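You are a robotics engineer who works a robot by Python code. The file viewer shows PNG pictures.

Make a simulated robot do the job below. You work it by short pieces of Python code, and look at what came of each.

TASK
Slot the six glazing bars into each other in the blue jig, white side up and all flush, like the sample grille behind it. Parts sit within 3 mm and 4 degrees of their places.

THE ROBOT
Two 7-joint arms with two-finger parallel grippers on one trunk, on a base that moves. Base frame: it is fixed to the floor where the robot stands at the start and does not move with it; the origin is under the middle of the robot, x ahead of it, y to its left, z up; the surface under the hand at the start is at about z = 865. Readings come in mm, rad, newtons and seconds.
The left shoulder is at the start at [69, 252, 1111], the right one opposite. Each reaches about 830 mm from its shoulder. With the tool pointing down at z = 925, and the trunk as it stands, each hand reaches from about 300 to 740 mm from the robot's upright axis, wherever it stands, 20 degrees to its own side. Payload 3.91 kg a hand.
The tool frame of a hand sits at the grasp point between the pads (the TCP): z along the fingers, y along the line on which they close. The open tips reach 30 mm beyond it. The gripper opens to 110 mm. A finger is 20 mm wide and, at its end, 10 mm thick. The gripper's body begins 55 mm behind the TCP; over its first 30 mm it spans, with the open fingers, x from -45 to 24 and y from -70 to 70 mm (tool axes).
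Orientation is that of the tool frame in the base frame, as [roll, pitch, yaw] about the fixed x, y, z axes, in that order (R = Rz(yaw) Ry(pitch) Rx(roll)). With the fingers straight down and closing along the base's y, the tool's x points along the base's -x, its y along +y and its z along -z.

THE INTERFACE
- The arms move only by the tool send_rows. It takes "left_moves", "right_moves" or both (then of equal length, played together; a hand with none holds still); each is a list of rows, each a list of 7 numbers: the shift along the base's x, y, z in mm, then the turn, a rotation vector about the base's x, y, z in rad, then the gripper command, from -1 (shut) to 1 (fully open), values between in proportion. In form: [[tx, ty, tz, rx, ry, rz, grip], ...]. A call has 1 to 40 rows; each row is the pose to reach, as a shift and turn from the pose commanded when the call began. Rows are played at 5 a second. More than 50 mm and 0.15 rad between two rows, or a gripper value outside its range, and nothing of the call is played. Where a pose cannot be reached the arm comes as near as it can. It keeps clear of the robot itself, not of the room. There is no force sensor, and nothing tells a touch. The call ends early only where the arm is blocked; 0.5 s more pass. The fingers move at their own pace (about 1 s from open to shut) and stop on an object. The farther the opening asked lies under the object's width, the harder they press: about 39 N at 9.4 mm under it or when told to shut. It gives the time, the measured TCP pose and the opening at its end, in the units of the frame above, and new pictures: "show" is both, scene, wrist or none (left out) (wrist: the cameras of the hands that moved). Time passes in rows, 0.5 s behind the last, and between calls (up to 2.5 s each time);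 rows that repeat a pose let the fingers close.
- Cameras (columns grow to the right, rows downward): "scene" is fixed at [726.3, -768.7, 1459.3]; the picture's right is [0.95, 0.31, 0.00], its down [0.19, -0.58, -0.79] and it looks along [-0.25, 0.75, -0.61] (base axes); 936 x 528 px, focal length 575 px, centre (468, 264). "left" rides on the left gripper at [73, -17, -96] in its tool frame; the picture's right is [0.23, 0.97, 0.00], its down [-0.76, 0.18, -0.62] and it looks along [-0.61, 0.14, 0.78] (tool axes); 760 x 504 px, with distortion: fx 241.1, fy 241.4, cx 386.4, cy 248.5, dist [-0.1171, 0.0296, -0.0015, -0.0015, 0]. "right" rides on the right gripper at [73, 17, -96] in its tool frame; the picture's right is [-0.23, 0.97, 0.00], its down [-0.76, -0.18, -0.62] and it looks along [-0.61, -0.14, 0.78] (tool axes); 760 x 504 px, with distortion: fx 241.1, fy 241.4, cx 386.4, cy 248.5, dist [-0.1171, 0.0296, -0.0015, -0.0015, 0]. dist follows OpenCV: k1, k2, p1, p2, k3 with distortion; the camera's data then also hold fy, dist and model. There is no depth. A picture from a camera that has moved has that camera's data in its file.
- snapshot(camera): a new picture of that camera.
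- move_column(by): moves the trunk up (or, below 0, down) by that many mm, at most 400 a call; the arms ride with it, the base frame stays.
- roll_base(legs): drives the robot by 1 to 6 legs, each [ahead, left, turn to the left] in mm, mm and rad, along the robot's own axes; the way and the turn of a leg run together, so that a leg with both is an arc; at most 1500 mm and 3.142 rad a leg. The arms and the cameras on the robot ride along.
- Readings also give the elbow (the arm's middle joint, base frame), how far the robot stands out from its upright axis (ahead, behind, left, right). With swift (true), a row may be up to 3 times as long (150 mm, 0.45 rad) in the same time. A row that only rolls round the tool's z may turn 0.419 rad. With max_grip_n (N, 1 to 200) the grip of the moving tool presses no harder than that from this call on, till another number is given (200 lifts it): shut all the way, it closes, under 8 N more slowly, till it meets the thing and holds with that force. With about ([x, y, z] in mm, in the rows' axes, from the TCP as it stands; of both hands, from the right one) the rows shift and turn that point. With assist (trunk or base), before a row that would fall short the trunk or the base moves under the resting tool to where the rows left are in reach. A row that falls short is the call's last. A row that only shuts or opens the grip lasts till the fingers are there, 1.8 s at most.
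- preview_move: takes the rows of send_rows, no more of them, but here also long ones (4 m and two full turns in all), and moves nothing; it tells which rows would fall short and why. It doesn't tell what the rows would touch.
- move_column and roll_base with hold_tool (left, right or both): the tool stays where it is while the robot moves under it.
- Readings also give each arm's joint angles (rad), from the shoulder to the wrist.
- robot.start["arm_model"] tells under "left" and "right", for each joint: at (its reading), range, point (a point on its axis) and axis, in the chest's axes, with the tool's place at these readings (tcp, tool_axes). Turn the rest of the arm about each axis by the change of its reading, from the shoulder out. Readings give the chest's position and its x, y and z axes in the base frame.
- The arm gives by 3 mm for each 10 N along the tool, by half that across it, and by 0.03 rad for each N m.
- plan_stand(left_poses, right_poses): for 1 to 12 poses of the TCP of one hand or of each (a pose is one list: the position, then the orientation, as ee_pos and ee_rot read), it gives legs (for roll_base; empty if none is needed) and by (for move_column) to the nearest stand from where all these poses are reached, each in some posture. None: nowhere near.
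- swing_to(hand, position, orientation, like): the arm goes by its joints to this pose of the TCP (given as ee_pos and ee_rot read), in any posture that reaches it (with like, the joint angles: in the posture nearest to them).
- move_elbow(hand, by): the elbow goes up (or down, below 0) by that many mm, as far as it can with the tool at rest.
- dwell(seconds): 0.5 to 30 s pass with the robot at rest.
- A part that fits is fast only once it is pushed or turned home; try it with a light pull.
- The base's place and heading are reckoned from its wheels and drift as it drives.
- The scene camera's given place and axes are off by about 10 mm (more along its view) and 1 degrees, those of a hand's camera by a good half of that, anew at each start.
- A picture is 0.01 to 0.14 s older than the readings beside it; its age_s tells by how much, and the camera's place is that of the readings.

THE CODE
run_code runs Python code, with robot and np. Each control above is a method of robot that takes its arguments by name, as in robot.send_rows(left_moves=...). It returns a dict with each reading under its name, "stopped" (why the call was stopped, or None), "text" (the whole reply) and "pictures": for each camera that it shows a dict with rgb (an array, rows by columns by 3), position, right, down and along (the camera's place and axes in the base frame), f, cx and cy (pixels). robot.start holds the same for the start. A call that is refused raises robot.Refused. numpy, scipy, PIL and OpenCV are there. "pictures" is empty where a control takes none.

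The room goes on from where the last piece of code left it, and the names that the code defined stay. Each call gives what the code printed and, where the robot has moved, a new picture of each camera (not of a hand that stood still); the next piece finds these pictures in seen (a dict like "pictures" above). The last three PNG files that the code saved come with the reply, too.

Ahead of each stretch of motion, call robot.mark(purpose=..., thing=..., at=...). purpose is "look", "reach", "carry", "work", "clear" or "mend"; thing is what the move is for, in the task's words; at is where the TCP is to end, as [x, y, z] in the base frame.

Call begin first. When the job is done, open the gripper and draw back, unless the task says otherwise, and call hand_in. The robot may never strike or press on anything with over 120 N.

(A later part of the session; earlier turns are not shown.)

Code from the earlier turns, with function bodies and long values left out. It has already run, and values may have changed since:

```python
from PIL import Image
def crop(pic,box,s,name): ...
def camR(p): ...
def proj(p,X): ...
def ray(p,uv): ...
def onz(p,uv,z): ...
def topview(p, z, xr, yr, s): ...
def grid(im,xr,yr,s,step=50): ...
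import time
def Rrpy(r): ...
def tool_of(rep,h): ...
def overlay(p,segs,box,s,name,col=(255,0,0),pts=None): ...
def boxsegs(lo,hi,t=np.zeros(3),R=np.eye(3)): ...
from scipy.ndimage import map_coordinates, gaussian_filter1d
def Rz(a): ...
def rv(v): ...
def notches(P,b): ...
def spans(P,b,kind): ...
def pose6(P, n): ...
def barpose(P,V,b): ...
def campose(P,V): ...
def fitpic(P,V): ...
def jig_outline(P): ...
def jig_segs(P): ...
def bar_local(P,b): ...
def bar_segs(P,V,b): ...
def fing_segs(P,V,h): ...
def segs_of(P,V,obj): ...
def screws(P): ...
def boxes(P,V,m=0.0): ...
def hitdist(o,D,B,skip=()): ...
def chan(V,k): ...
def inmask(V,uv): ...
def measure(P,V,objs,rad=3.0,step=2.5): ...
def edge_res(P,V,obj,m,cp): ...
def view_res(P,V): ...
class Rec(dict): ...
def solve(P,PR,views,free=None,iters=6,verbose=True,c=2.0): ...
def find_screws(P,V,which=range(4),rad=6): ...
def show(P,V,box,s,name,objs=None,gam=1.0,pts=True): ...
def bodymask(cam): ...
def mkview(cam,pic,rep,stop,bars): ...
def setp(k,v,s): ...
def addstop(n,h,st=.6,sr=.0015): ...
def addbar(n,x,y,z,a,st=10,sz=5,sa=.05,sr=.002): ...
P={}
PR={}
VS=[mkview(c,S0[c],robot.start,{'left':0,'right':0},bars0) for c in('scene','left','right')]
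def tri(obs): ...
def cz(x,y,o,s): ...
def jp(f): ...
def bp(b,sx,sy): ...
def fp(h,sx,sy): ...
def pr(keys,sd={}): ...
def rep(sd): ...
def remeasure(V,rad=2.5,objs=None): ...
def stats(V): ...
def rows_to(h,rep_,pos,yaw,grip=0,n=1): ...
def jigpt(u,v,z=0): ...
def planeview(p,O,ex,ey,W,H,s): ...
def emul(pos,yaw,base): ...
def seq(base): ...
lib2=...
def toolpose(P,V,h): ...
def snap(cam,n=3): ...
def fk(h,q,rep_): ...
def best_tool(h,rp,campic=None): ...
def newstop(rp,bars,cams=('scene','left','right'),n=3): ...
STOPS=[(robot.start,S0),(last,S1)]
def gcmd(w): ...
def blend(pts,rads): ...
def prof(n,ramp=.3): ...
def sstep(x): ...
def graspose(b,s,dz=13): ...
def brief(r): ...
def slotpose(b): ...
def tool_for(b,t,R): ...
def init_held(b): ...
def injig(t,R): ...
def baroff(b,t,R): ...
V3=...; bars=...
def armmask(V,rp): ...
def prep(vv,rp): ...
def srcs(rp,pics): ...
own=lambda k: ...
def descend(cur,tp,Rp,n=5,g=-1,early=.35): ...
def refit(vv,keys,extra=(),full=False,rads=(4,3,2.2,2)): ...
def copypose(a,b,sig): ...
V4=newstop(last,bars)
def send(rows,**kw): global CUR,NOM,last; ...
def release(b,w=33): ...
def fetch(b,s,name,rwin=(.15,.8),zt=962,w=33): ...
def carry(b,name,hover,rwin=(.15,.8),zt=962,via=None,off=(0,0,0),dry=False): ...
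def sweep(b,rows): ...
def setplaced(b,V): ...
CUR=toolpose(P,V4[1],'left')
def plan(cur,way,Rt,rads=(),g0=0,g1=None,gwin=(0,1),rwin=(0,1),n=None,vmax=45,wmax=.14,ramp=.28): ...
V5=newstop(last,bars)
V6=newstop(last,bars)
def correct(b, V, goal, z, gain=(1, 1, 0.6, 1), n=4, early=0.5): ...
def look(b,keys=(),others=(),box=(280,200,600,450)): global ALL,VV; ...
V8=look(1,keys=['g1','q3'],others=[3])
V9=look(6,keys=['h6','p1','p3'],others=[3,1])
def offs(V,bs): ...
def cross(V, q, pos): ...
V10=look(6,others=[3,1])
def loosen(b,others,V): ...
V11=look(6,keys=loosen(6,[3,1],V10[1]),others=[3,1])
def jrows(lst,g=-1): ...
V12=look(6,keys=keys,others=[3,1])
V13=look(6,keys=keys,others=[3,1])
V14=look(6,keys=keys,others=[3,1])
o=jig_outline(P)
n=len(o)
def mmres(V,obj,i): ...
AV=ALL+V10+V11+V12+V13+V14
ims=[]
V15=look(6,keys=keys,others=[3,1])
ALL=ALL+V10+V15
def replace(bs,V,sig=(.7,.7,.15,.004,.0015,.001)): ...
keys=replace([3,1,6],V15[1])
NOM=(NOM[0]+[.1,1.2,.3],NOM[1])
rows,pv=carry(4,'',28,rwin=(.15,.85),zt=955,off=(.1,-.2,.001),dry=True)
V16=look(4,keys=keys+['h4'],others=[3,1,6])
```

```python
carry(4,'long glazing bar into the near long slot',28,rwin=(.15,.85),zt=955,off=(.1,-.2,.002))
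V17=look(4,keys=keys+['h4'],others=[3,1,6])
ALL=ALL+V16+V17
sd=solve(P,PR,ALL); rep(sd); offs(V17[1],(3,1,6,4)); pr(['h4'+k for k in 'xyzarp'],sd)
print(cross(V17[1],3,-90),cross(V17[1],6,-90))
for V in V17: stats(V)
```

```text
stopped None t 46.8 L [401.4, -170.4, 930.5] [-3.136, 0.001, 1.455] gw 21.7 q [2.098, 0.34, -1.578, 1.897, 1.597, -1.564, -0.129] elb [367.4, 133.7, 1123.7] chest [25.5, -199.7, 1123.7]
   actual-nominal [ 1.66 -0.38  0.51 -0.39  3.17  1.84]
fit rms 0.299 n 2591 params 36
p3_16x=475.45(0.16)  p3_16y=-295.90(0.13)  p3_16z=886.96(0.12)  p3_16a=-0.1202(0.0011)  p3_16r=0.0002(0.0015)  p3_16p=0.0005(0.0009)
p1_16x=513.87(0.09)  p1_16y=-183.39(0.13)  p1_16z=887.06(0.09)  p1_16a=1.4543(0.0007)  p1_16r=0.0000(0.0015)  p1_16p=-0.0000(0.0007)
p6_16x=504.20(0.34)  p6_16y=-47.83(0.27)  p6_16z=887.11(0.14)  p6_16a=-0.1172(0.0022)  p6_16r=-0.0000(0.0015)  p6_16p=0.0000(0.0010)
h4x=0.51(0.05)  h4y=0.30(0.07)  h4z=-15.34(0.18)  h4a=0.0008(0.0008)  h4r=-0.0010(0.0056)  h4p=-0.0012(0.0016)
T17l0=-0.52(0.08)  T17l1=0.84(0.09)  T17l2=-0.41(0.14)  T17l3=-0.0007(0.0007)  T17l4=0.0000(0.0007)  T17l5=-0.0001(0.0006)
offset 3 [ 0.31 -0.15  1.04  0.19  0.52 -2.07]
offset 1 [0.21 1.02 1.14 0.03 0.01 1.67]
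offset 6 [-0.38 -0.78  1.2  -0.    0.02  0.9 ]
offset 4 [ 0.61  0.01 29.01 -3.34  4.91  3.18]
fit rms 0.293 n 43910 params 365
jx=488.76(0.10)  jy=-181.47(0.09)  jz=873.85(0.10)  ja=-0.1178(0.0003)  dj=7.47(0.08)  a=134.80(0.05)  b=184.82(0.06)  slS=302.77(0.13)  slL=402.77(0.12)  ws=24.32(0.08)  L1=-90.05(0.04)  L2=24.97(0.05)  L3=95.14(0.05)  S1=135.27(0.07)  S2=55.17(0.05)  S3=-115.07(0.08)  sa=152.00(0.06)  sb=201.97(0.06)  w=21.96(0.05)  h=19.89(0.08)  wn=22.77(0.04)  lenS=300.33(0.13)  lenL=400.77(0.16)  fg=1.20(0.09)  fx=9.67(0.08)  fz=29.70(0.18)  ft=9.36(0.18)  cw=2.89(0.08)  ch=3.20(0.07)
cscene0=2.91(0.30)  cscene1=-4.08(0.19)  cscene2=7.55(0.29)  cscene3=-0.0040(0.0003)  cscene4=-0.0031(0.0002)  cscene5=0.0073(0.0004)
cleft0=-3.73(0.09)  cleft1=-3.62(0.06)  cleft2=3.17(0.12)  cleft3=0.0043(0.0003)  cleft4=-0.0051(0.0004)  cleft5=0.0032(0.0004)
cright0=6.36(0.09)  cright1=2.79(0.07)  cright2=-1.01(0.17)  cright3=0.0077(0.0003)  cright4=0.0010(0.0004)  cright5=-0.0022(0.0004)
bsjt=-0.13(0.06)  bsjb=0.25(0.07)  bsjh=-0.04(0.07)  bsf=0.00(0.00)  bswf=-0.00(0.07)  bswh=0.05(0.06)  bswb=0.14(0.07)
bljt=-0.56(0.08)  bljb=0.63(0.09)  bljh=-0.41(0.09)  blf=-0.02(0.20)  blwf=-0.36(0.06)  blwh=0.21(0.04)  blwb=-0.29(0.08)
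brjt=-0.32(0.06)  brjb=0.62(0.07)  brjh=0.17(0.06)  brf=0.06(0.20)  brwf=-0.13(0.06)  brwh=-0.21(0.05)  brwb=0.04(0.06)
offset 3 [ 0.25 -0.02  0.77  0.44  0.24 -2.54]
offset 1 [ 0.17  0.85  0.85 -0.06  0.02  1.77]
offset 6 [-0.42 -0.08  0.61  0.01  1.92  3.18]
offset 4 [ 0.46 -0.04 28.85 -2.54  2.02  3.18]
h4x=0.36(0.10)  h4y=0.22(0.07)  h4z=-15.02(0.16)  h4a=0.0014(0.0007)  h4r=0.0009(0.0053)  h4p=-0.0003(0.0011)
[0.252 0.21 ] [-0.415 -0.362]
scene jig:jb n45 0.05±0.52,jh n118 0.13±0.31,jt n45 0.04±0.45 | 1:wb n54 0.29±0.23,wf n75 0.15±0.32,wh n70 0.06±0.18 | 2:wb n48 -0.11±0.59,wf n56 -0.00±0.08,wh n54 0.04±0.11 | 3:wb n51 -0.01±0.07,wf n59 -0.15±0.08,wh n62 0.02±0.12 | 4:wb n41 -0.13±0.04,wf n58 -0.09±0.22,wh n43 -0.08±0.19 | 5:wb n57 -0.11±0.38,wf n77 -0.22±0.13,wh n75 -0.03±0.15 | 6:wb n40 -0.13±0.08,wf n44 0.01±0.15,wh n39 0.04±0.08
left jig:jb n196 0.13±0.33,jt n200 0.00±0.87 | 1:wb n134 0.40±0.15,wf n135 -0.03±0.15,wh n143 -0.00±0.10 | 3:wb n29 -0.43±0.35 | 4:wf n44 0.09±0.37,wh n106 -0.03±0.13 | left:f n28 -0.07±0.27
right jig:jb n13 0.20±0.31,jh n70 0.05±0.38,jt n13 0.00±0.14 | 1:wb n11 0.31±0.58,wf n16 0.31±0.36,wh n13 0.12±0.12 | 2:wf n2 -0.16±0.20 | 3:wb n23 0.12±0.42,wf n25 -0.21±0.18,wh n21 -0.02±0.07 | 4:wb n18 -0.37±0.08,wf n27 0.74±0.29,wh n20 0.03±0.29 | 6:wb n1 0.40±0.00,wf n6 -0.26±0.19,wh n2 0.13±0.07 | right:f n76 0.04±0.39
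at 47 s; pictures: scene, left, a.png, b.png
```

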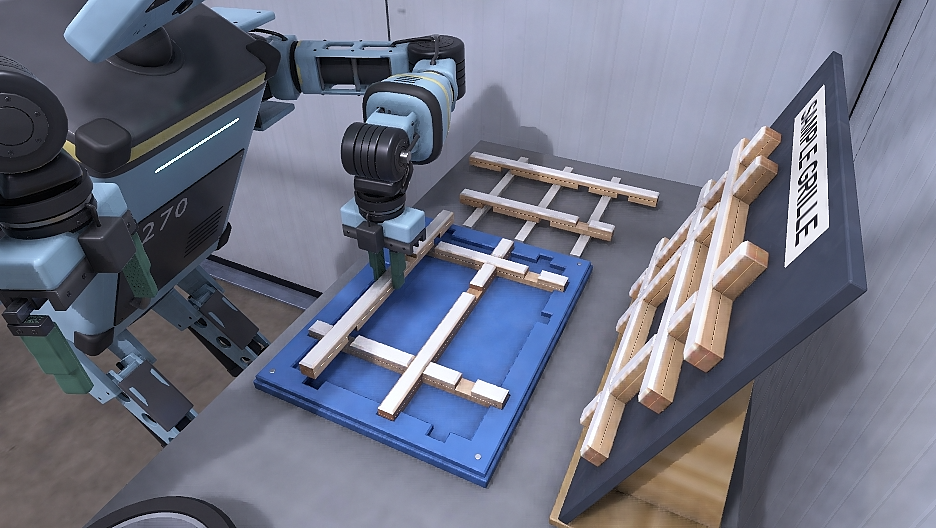

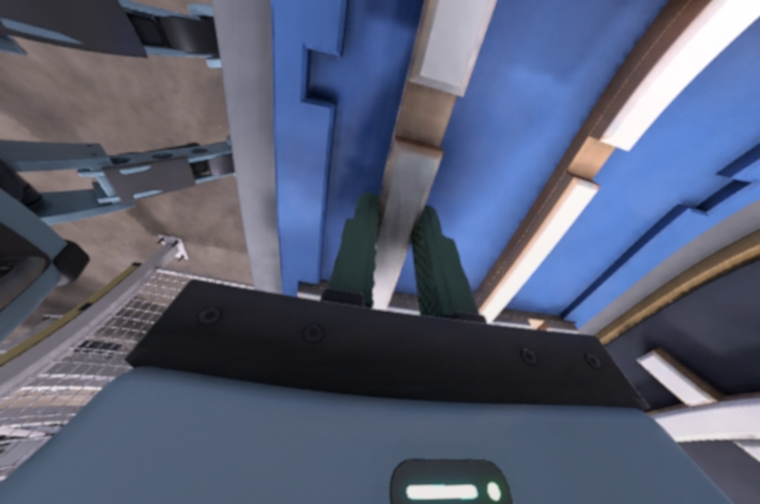

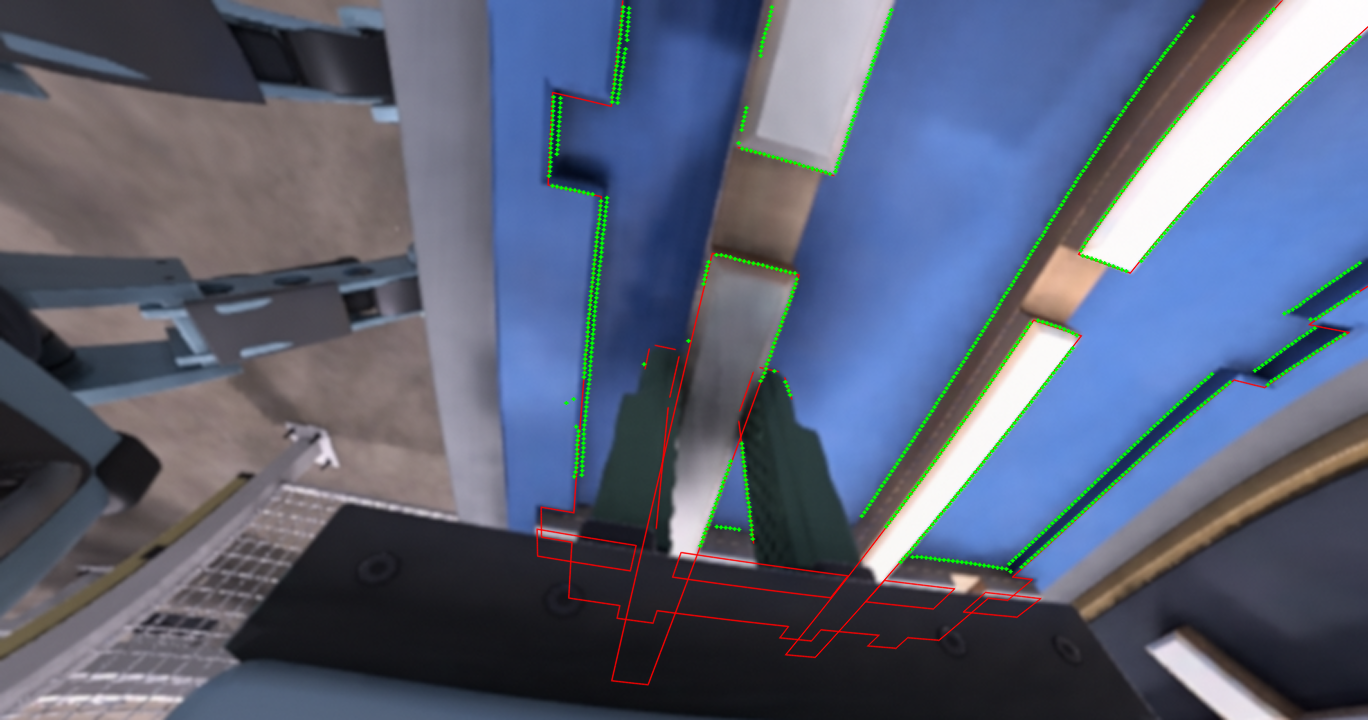

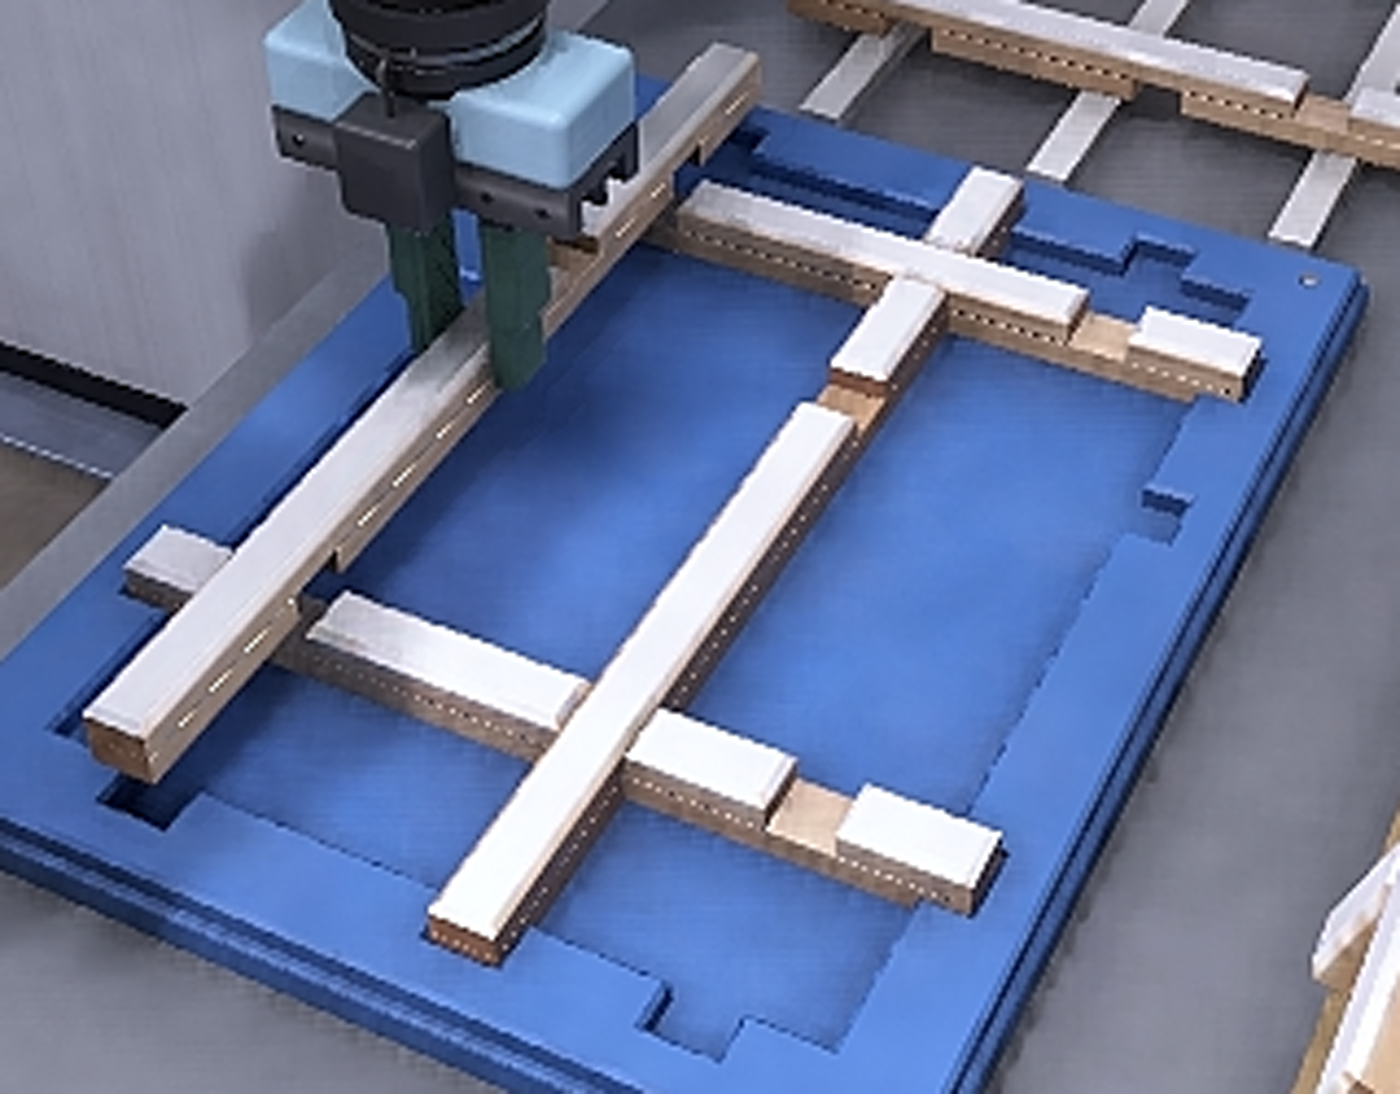

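```python
def wallprof(V,a,b,name):
    # a,b in jig uv; profile plotted against the unfolded path floor->wall->top, as horizontal offset on the shoulder plane
    p=fitpic(P,V); t,R=pose6(P,'j'); a=np.r_[a,0.]; b=np.r_[b,0.]; e=(b-a)/np.linalg.norm(b-a); wn=np.cross([0,0,1],e)
    ts=np.arange(-16,10,.1); X=(np.linspace(a,b,15)[:,None]-wn*ts[None,:,None])@R.T+t
    uv=proj(p,X); pf=map_coordinates(chan(V,'lum'),[uv[...,1],uv[...,0]],order=1).mean(0)
    oc=R.T@(p['position']-t); sl=wn@(oc-(a+b)/2)/oc[2]
    g=np.gradient(gaussian_filter1d(pf,2),ts); from scipy.signal import find_peaks
    pk=find_peaks(np.abs(g),height=1.5)[0]
    print(name,'slope %.2f'%sl,'jb pred %.2f'%(-sl*P['dj']*oc[2]/(oc[2]+P['dj'])),'peaks',[(round(ts[k],1),round(g[k])) for k in pk])
wallprof(V8[1],(135,-60),(135,20),'far wall  V8')
wallprof(V6[1],(135,-60),(135,20),'far wall  V6')
wallprof(V8[1],(-135,20),(-135,-60),'near wall V8')
wallprof(V6[1],(-135,20),(-135,-60),'near wall V6')
wallprof(V4[1],(-70,-185),(-10,-185),'right wall V4')
wallprof(V3[1],(-70,-185),(-10,-185),'right wall V3')
wallprof(V15[1],(-20,185),(-70,185),'left wall V15')
wallprof(V9[1],(-20,185),(-70,185),'left wall V9')
wallprof(V17[1],(-135,30),(-135,-10),'near wall V17')
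wallprof(V17[1],(135,-40),(135,30),'far wall V17')
wallprof(V17[1],(-148,42.85),(-138,42.85),'S2 near slot right V17')
wallprof(V6[1],(148,67.15),(138,67.15),'S2 far slot left V6')
wallprof(V5[1],(37.15,188),(37.15,198),'L2 left slot far V5')
wallprof(V4[1],(37.15,-198),(37.15,-188),'L2 right slot far V4')
crop(V17[1]['pic'],(280,20,370,130),8,'a.png'); crop(V17[1]['pic'],(560,120,760,250),6,'b.png')
```

```text
far wall  V8 slope 0.75 jb pred -5.29 peaks [(np.float64(-15.5), -2), (np.float64(-13.9), -3), (np.float64(-12.1), -4), (np.float64(-11.2), -4), (np.float64(-9.3), -4), (np.float64(-8.2), -4), (np.float64(-5.9), -40), (np.float64(-4.0), 2), (np.float64(-3.2), 2), (np.float64(-0.5), 50), (np.float64(3.2), 11)]
far wall  V6 slope 0.61 jb pred -4.34 peaks [(np.float64(-15.4), -2), (np.float64(-12.4), -3), (np.float64(-10.9), -4), (np.float64(-9.8), -3), (np.float64(-8.6), -3), (np.float64(-4.9), -36), (np.float64(-0.6), 45), (np.float64(2.8), 11)]
near wall V8 slope 1.53 jb pred -10.73 peaks [(np.float64(-11.7), -19), (np.float64(-6.8), 2), (np.float64(-0.9), 23), (np.float64(4.5), 3)]
near wall V6 slope 1.23 jb pred -8.73 peaks [(np.float64(-15.5), -2), (np.float64(-14.7), -2), (np.float64(-9.6), -19), (np.float64(-1.0), 23), (np.float64(4.1), 4)]
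right wall V4 slope 0.41 jb pred -2.91 peaks [(np.float64(-9.9), -8), (np.float64(-9.2), -8), (np.float64(-7.0), -6), (np.float64(-3.3), -41), (np.float64(-0.6), 48), (np.float64(2.4), 34)]
right wall V3 slope 0.36 jb pred -2.52 peaks [(np.float64(-10.2), -6), (np.float64(-7.5), -5), (np.float64(-6.0), -6), (np.float64(-2.9), -33), (np.float64(-0.6), 40), (np.float64(2.2), 31)]
left wall V15 slope 0.57 jb pred -4.05 peaks [(np.float64(-9.6), -2), (np.float64(-7.5), -4), (np.float64(-4.7), -8), (np.float64(-0.5), 33), (np.float64(2.8), -4)]
left wall V9 slope 0.46 jb pred -3.27 peaks [(np.float64(-12.1), -2), (np.float64(-9.4), -2), (np.float64(-7.0), -4), (np.float64(-4.2), -4), (np.float64(-0.6), 13), (np.float64(2.4), 22)]
near wall V17 slope 0.17 jb pred -1.21 peaks [(np.float64(-15.6), 2), (np.float64(-14.0), 2), (np.float64(-10.7), 2), (np.float64(-9.6), 2), (np.float64(-5.5), -3), (np.float64(-1.9), -13), (np.float64(-0.3), 18), (np.float64(1.9), 19)]
far wall V17 slope 1.65 jb pred -11.71 peaks [(np.float64(-12.8), -18), (np.float64(-1.3), 21)]
S2 near slot right V17 slope 0.18 jb pred -1.28 peaks [(np.float64(-9.8), -13), (np.float64(-7.3), -9), (np.float64(-2.8), 18), (np.float64(-0.2), 37)]
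S2 far slot left V6 slope 0.91 jb pred -6.45 peaks [(np.float64(-6.9), -10), (np.float64(-0.3), 26), (np.float64(3.8), -2)]
L2 left slot far V5 slope 0.66 jb pred -4.63 peaks [(np.float64(-12.8), -2), (np.float64(-8.6), -4), (np.float64(-4.9), -37), (np.float64(-0.5), 39), (np.float64(3.1), 13)]
L2 right slot far V4 slope 0.96 jb pred -6.77 peaks [(np.float64(-12.2), -2), (np.float64(-7.1), -24), (np.float64(-4.4), 2), (np.float64(-0.7), 39), (np.float64(3.8), 5)]
at 47 s; pictures: a.png, b.png
```

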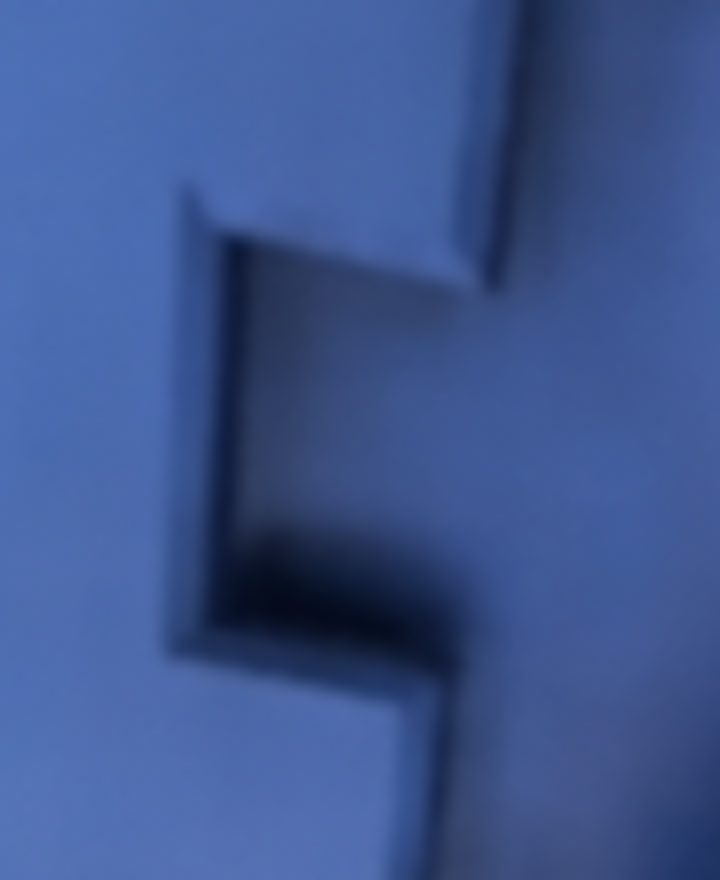

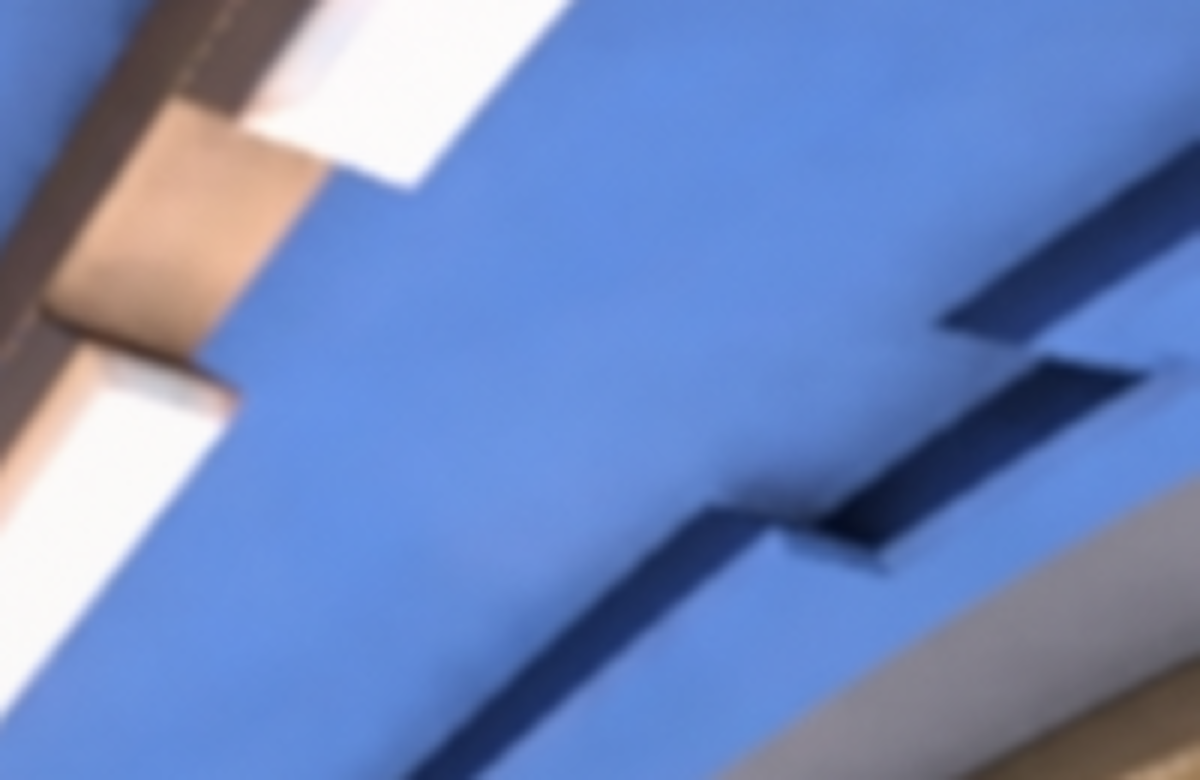

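```python
lib=open('lib.py').read()
lib=lib.replace('''    S=np.concatenate([np.stack([A,B],1),np.stack([A+dz,B+dz],1)])
''','''    e=np.sign(B-A); wn=np.stack([-e[:,1],e[:,0],0*e[:,0]],1); C=A-2.0*(wn+np.roll(wn,1,0))+[0,0,2.0]
    S=np.concatenate([np.stack([A,B],1),np.stack([A+dz,B+dz],1),np.stack([C,np.roll(C,-1,0)],1)])
''')
lib=lib.replace("n=len(S)//2; wn=np.cross(up,e)","n=len(S)//3; wn=np.cross(up,e)").replace("S=S[:len(S)//2]","S=S[:len(S)//3]")
lib=lib.replace('''                    elif face<-0.05: kind='jh'; thr=2.0
                    else: continue
                else:
''','''                    elif -1<face<-0.05: kind='jh'; thr=2.0
                    else: continue
                elif i>=2*n:
                    if face>-1: continue
                    ins=-wn; ch='lum'; kind='jh'; thr=2.0
                else:
''')
lib=lib.replace("ts=np.arange(-rr-2,rr+2.01,.25)","ts=np.arange(-rr-6,rr+2.01,.25)")
lib=lib.replace('''                if abs(ts[k])>rr or g[j,k]<thr: continue
''','''                if abs(ts[k])>rr or g[j,k]<thr: continue
                if kind=='jt' and V['cam']!='scene':
                    pk=[q_ for q_ in range(2,k) if g[j,q_]>=g[j,q_-1] and g[j,q_]>g[j,q_+1] and g[j,q_]>max(3,.3*g[j,k]) and g[j,q_:k].min()>-1]
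                    if pk: k=pk[0]
''')
open('lib.py','w').write(lib); exec(lib); exec(lib2)
for k,v,s in(('a',134.5,.6),('b',184.5,.6),('slS',302,1),('slL',402,1),('ws',23.6,.8),('dj',7,1),('wn',22.8,.5),('lenS',300,.15),('lenL',400,.15),('w',22,.1),('h',20,.5)): setp(k,v,s)
for k,v in dict(L1=-90,L2=25,L3=95,S1=135,S2=55,S3=-115).items(): setp(k,v,.05)
for k in('sa','sb'): PR[k]=(P[k],.4)
for c in 'slr':
    for k in('jt','jb','jh'): setp('b'+c+k,0,.1)
P['T17l1']-=1.8; P['p1_16y']-=1.6
t0=time.time()
for rad in(2.5,2.2):
    for V in ALL: remeasure(V,rad)
    sd=solve(P,PR,ALL,iters=4)
print(time.time()-t0)
rep(sd); offs(V17[1],(3,1,6,4)); pr(['h4'+k for k in 'xyzarp'],sd); pr(['T17l%d'%i for i in range(6)],sd)
print(cross(V17[1],3,-90),cross(V17[1],6,-90))
for nm,V,b in(('V4',V4,3),('V8',V8,1),('V10',V10,6),('V15',V15,6)): print(nm,baroff(b,*barpose(P,V[1],b)).round(2))
for V in V17: stats(V)
show(P,V17[1],(260,0,760,330),2.8,'a.png');
```

```text
fit rms 0.297 n 43899 params 365
fit rms 0.285 n 43863 params 365
205.71774983406067
jx=488.77(0.10)  jy=-181.35(0.09)  jz=873.66(0.09)  ja=-0.1181(0.0003)  dj=7.53(0.07)  a=134.39(0.06)  b=184.41(0.06)  slS=301.93(0.14)  slL=401.97(0.13)  ws=23.69(0.08)  L1=-89.9833(0.0340)  L2=24.9782(0.0351)  L3=95.0322(0.0364)  S1=135.0760(0.0435)  S2=55.0862(0.0358)  S3=-115.0040(0.0456)  sa=151.79(0.06)  sb=201.88(0.07)  w=21.9546(0.0412)  h=19.86(0.08)  wn=22.72(0.04)  lenS=300.10(0.10)  lenL=400.26(0.12)  fg=1.15(0.09)  fx=9.65(0.08)  fz=29.62(0.18)  ft=9.34(0.18)  cw=2.93(0.08)  ch=3.26(0.07)
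cscene0=2.42(0.30)  cscene1=-3.84(0.19)  cscene2=6.49(0.28)  cscene3=-0.0032(0.0002)  cscene4=-0.0032(0.0002)  cscene5=0.0070(0.0004)
cleft0=-3.76(0.09)  cleft1=-3.60(0.06)  cleft2=3.35(0.12)  cleft3=0.0042(0.0003)  cleft4=-0.0059(0.0004)  cleft5=0.0034(0.0004)
cright0=6.29(0.09)  cright1=2.80(0.07)  cright2=-0.95(0.17)  cright3=0.0077(0.0003)  cright4=0.0006(0.0004)  cright5=-0.0020(0.0004)
bsjt=0.1274(0.0469)  bsjb=-0.0330(0.0509)  bsjh=0.0711(0.0533)  bsf=0.00(0.00)  bswf=0.10(0.05)  bswh=-0.03(0.05)  bswb=0.23(0.06)
bljt=-0.1525(0.0566)  bljb=0.1742(0.0643)  bljh=-0.1232(0.0682)  blf=-0.02(0.20)  blwf=-0.27(0.06)  blwh=0.15(0.04)  blwb=-0.23(0.08)
brjt=-0.0109(0.0448)  brjb=0.2649(0.0505)  brjh=0.2003(0.0481)  brf=0.05(0.20)  brwf=-0.00(0.05)  brwh=-0.32(0.04)  brwb=0.14(0.06)
offset 3 [ 0.42 -0.35  1.23  0.42 -0.26 -2.91]
offset 1 [ 0.17 -0.73  1.24 -0.47  0.07  2.6 ]
offset 6 [-0.37 -0.18  0.94  0.02  1.61  2.56]
offset 4 [ 0.72 -1.98 29.34 -3.26  4.04  4.6 ]
h4x=0.35(0.10)  h4y=0.13(0.07)  h4z=-14.98(0.16)  h4a=0.0005(0.0007)  h4r=0.0005(0.0053)  h4p=-0.0015(0.0010)
T17l0=-0.37(0.13)  T17l1=-1.26(0.15)  T17l2=-0.38(0.15)  T17l3=-0.0003(0.0007)  T17l4=0.0006(0.0007)  T17l5=0.0017(0.0006)
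[ 0.421 -0.088] [-0.37  -0.415]
V4 [ 0.65  0.26  1.42  4.08 -1.88 -0.85]
V8 [ 0.43  0.31  1.27 -0.28  1.16  0.63]
V10 [-0.98  0.78 14.64  2.66 -2.69 -1.11]
V15 [-0.41 -0.14  0.85 -2.44  1.68  1.55]
scene jig:jb n45 0.06±0.50,jh n118 0.14±0.32,jt n44 0.06±0.44 | 1:wb n54 0.26±0.26,wf n75 0.10±0.08,wh n69 0.09±0.15 | 2:wb n47 -0.11±0.52,wf n56 0.00±0.07,wh n53 0.02±0.11 | 3:wb n51 0.03±0.07,wf n59 -0.13±0.09,wh n63 0.01±0.12 | 4:wb n42 -0.13±0.06,wf n58 -0.06±0.09,wh n44 -0.08±0.13 | 5:wb n56 -0.11±0.34,wf n77 -0.22±0.12,wh n75 -0.02±0.16 | 6:wb n40 -0.11±0.08,wf n45 -0.00±0.14,wh n39 0.06±0.09
left jig:jb n201 0.10±0.44,jt n200 0.01±0.76 | 1:wb n136 0.42±0.10,wf n135 -0.05±0.17,wh n143 0.04±0.07 | 3:wb n28 0.19±0.25 | 4:wf n45 0.10±0.45,wh n105 -0.04±0.14 | left:f n28 -0.05±0.28
right jig:jb n12 0.15±0.43,jh n70 0.02±0.39,jt n13 0.06±0.15 | 1:wb n11 0.26±0.63,wf n16 0.30±0.17,wh n14 0.13±0.17 | 2:wf n3 0.21±0.23 | 3:wb n23 0.14±0.42,wf n25 -0.24±0.17,wh n21 -0.02±0.07 | 4:wb n18 -0.46±0.09,wf n26 0.55±0.30,wh n18 0.15±0.30 | 6:wb n1 0.58±0.00,wf n6 -0.20±0.21,wh n3 0.04±0.08 | right:f n77 0.02±0.47
at 47 s; pictures: a.png
```

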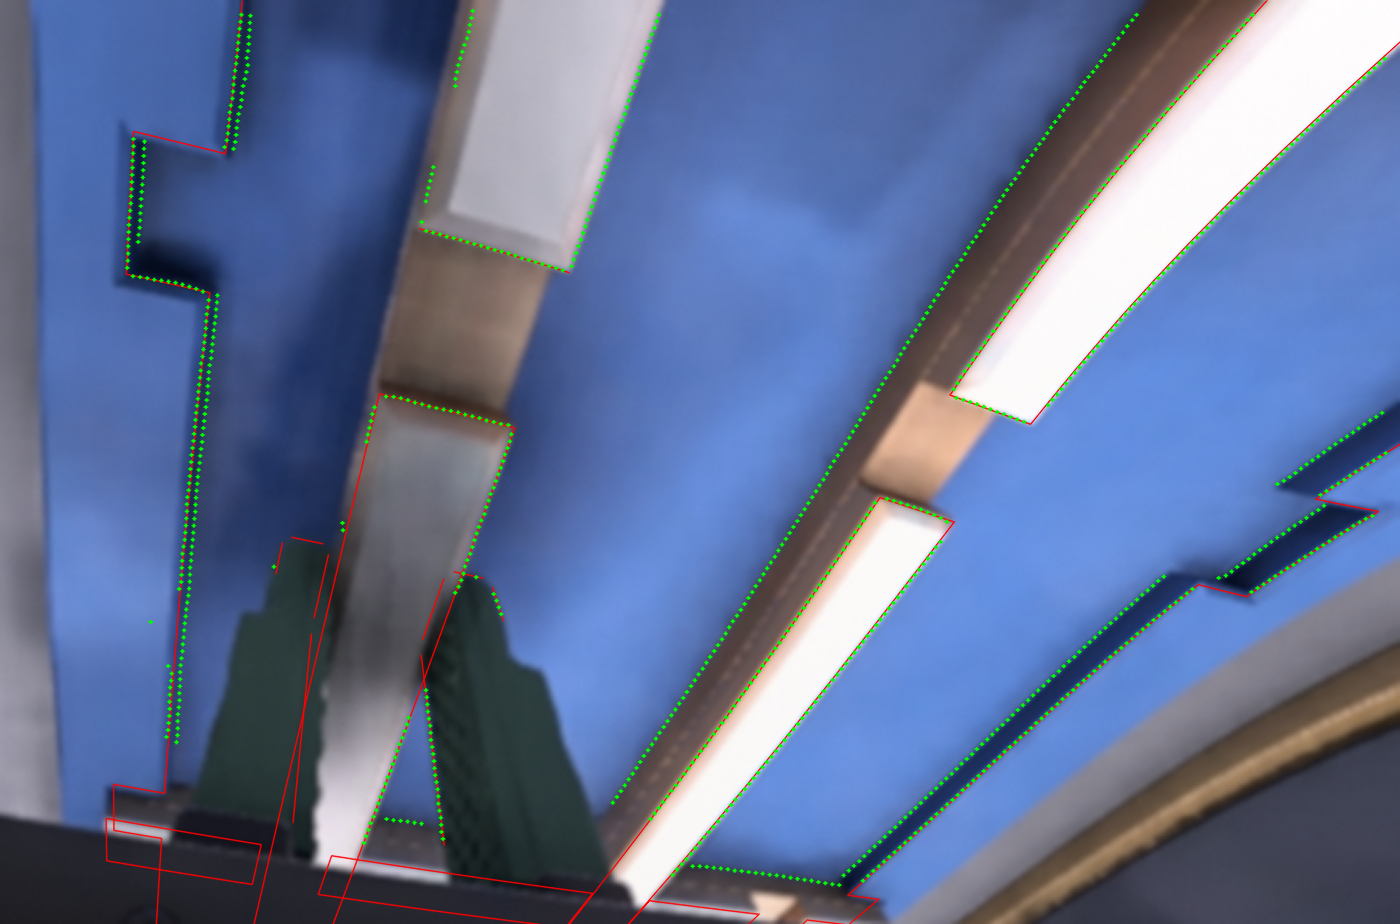

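```python
rows=correct(4,V17[1],(.03,-.25,.002),17,gain=(.7,.75,.6,.9))
send(rows)
V18=look(4,others=[3,1,6])
```

```text
shift [ -0.36   1.32 -12.34] turn [ 1.7 -2.6 -2.3]
stopped None t 48.1 L [399.6, -169.0, 919.1] [3.139, -0.002, 1.446] gw 21.7 q [2.08, 0.344, -1.593, 1.909, 1.566, -1.55, -0.129] elb [364.9, 136.9, 1113.9] chest [25.5, -199.6, 1123.7]
   actual-nominal [ 0.5  -0.34  1.45 -0.57 -2.5  -4.53]
fit rms 0.259 n 2574 params 12
T18l0=-0.19(0.05)  T18l1=-1.61(0.05)  T18l2=-0.20(0.08)  T18l3=0.0004(0.0006)  T18l4=0.0000(0.0005)  T18l5=0.0010(0.0004)
offset 3 [ 0.42 -0.35  1.23  0.42 -0.26 -2.91]
offset 1 [ 0.17 -0.73  1.24 -0.47  0.07  2.6 ]
offset 6 [-0.37 -0.18  0.94  0.02  1.61  2.56]
offset 4 [-0.69 -0.49 17.5   0.61 -4.03 -4.27]
at 48 s; pictures: scene, left, a.png, b.png
```

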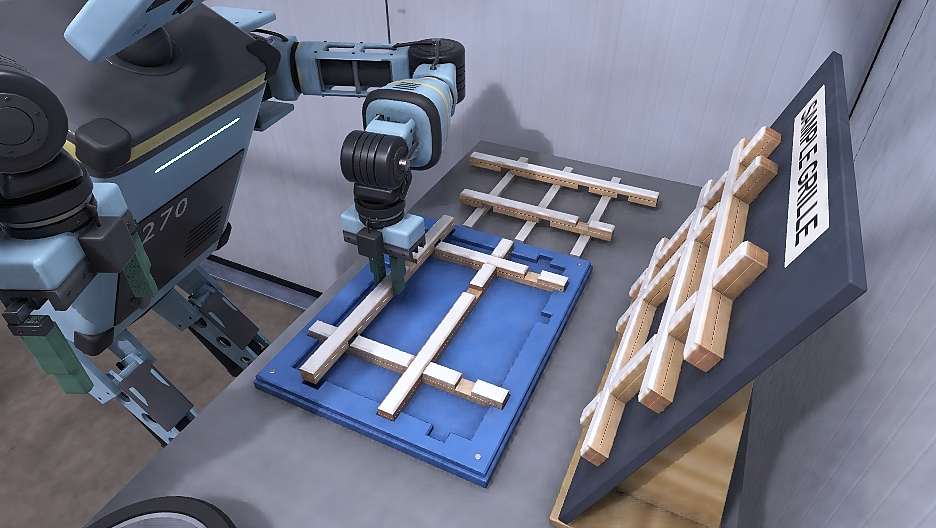

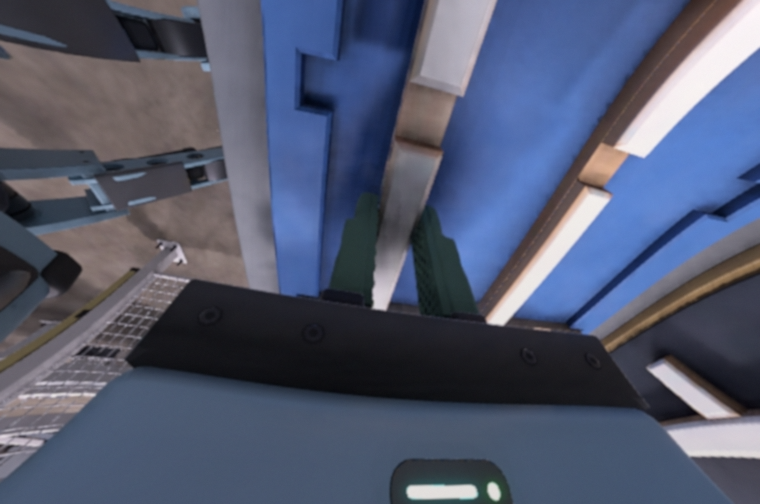

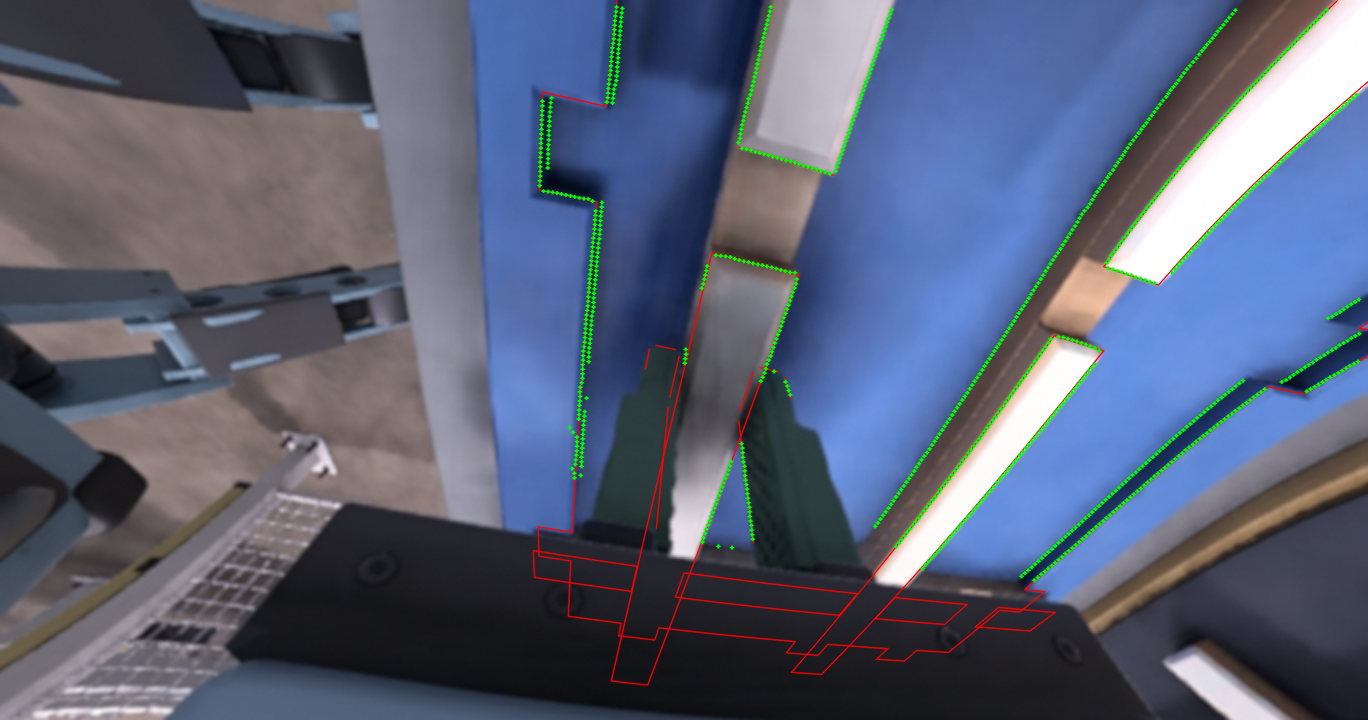

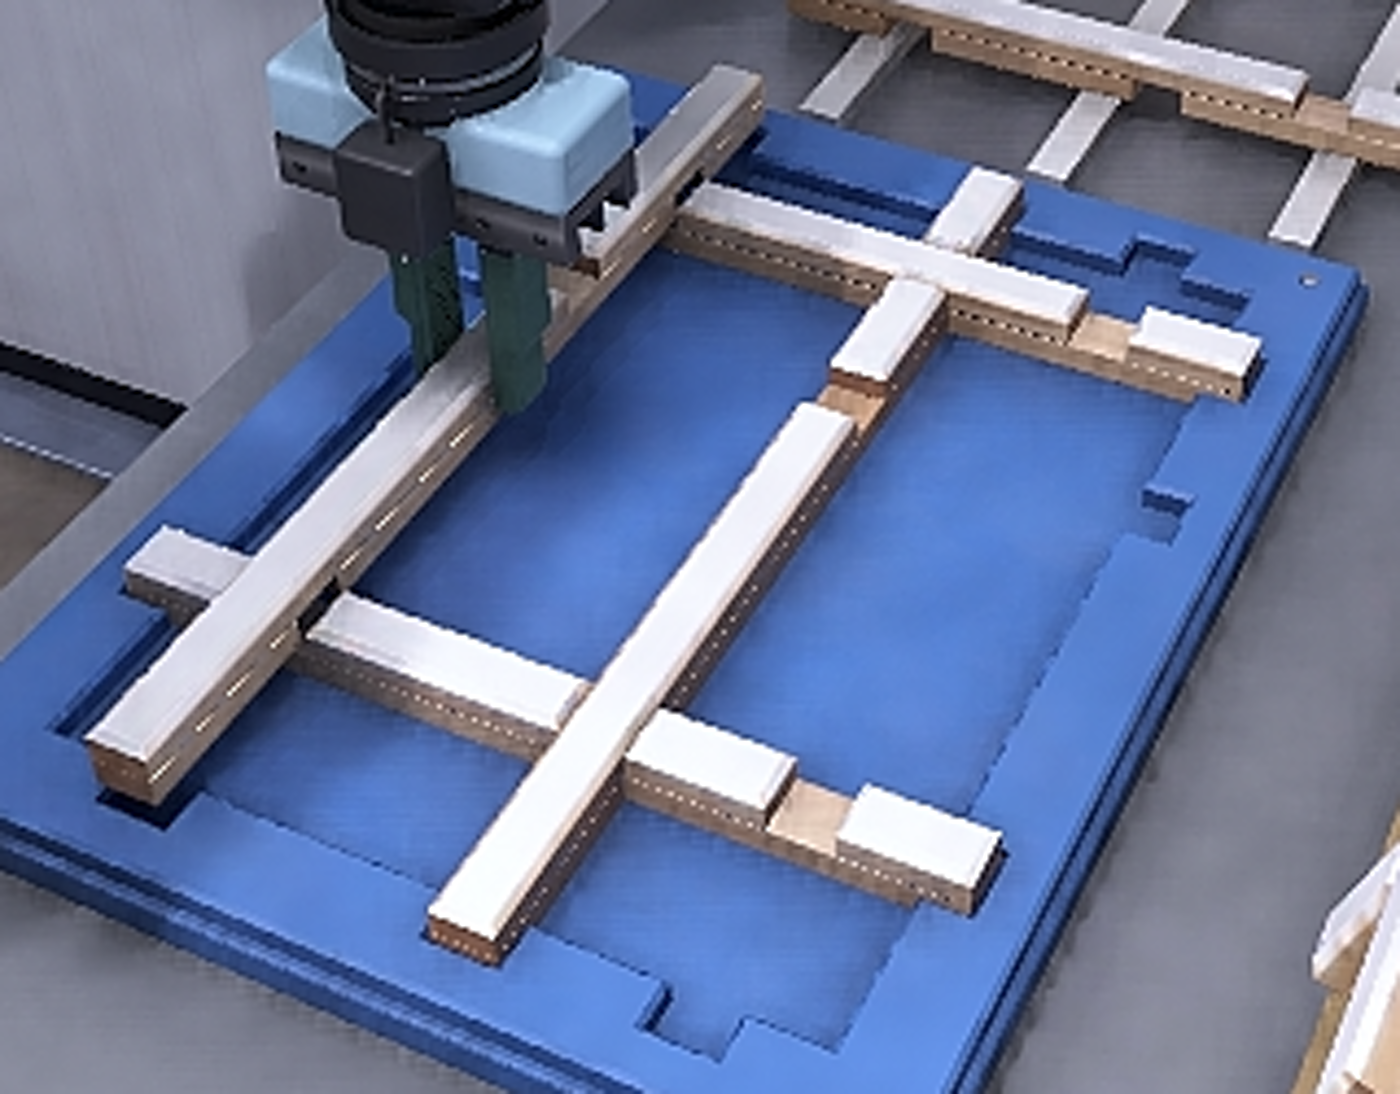

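```python
rows=correct(4,V18[1],(.08,-.22,.002),-.8,gain=(1,1,.3,1),n=7,early=.14)
robot.mark(purpose='work',thing='long glazing bar, pressed home in its two notches',at=(CUR[0]-[0,0,16]).round(1).tolist())
send(rows)
keys=loosen(4,[3,1,6],V18[1]); PR[keys[0]+'p']=(P[keys[0]+'p'],.012)
V19=look(4,keys=keys,others=[3,1,6])
```

```text
shift [  0.81   0.17 -18.3 ] turn [-0.   1.2  6.3]
stopped None t 49.8 L [399.8, -168.7, 901.7] [3.14, -0.002, 1.456] gw 21.7 q [2.059, 0.344, -1.625, 1.904, 1.538, -1.522, -0.126] elb [368.0, 138.9, 1108.9] chest [25.5, -199.1, 1123.5]
   actual-nominal [ 0.1   0.34  2.19  0.37 -2.33 -1.85]
fit rms 0.231 n 2508 params 36
g4_19x=0.34(0.05)  g4_19y=0.15(0.06)  g4_19z=-14.81(0.17)  g4_19a=0.0009(0.0007)  g4_19r=0.0008(0.0029)  g4_19p=-0.0026(0.0016)
q3_19x=475.61(0.19)  q3_19y=-295.68(0.14)  q3_19z=887.22(0.12)  q3_19a=-0.1225(0.0012)  q3_19r=0.0005(0.0010)  q3_19p=-0.0002(0.0009)
q1_19x=513.62(0.10)  q1_19y=-184.62(0.12)  q1_19z=887.16(0.08)  q1_19a=1.4552(0.0008)  q1_19r=0.0001(0.0010)  q1_19p=0.0005(0.0007)
q6_19x=504.20(0.32)  q6_19y=-47.04(0.26)  q6_19z=886.94(0.12)  q6_19a=-0.1178(0.0024)  q6_19r=0.0000(0.0010)  q6_19p=0.0018(0.0010)
T19l0=-0.24(0.07)  T19l1=-1.30(0.07)  T19l2=0.98(0.13)  T19l3=-0.0000(0.0008)  T19l4=-0.0012(0.0006)  T19l5=0.0013(0.0006)
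offset 3 [ 0.4  -0.08  1.23  0.54 -0.17 -4.45]
offset 1 [ 0.09 -0.32  1.17 -0.49  0.1   2.49]
offset 6 [-0.5   0.12  0.96  0.03  1.77  0.29]
offset 4 [-0.14  0.36  1.57 -0.16 -4.16  4.36]
at 50 s; pictures: scene, left, a.png, b.png
```

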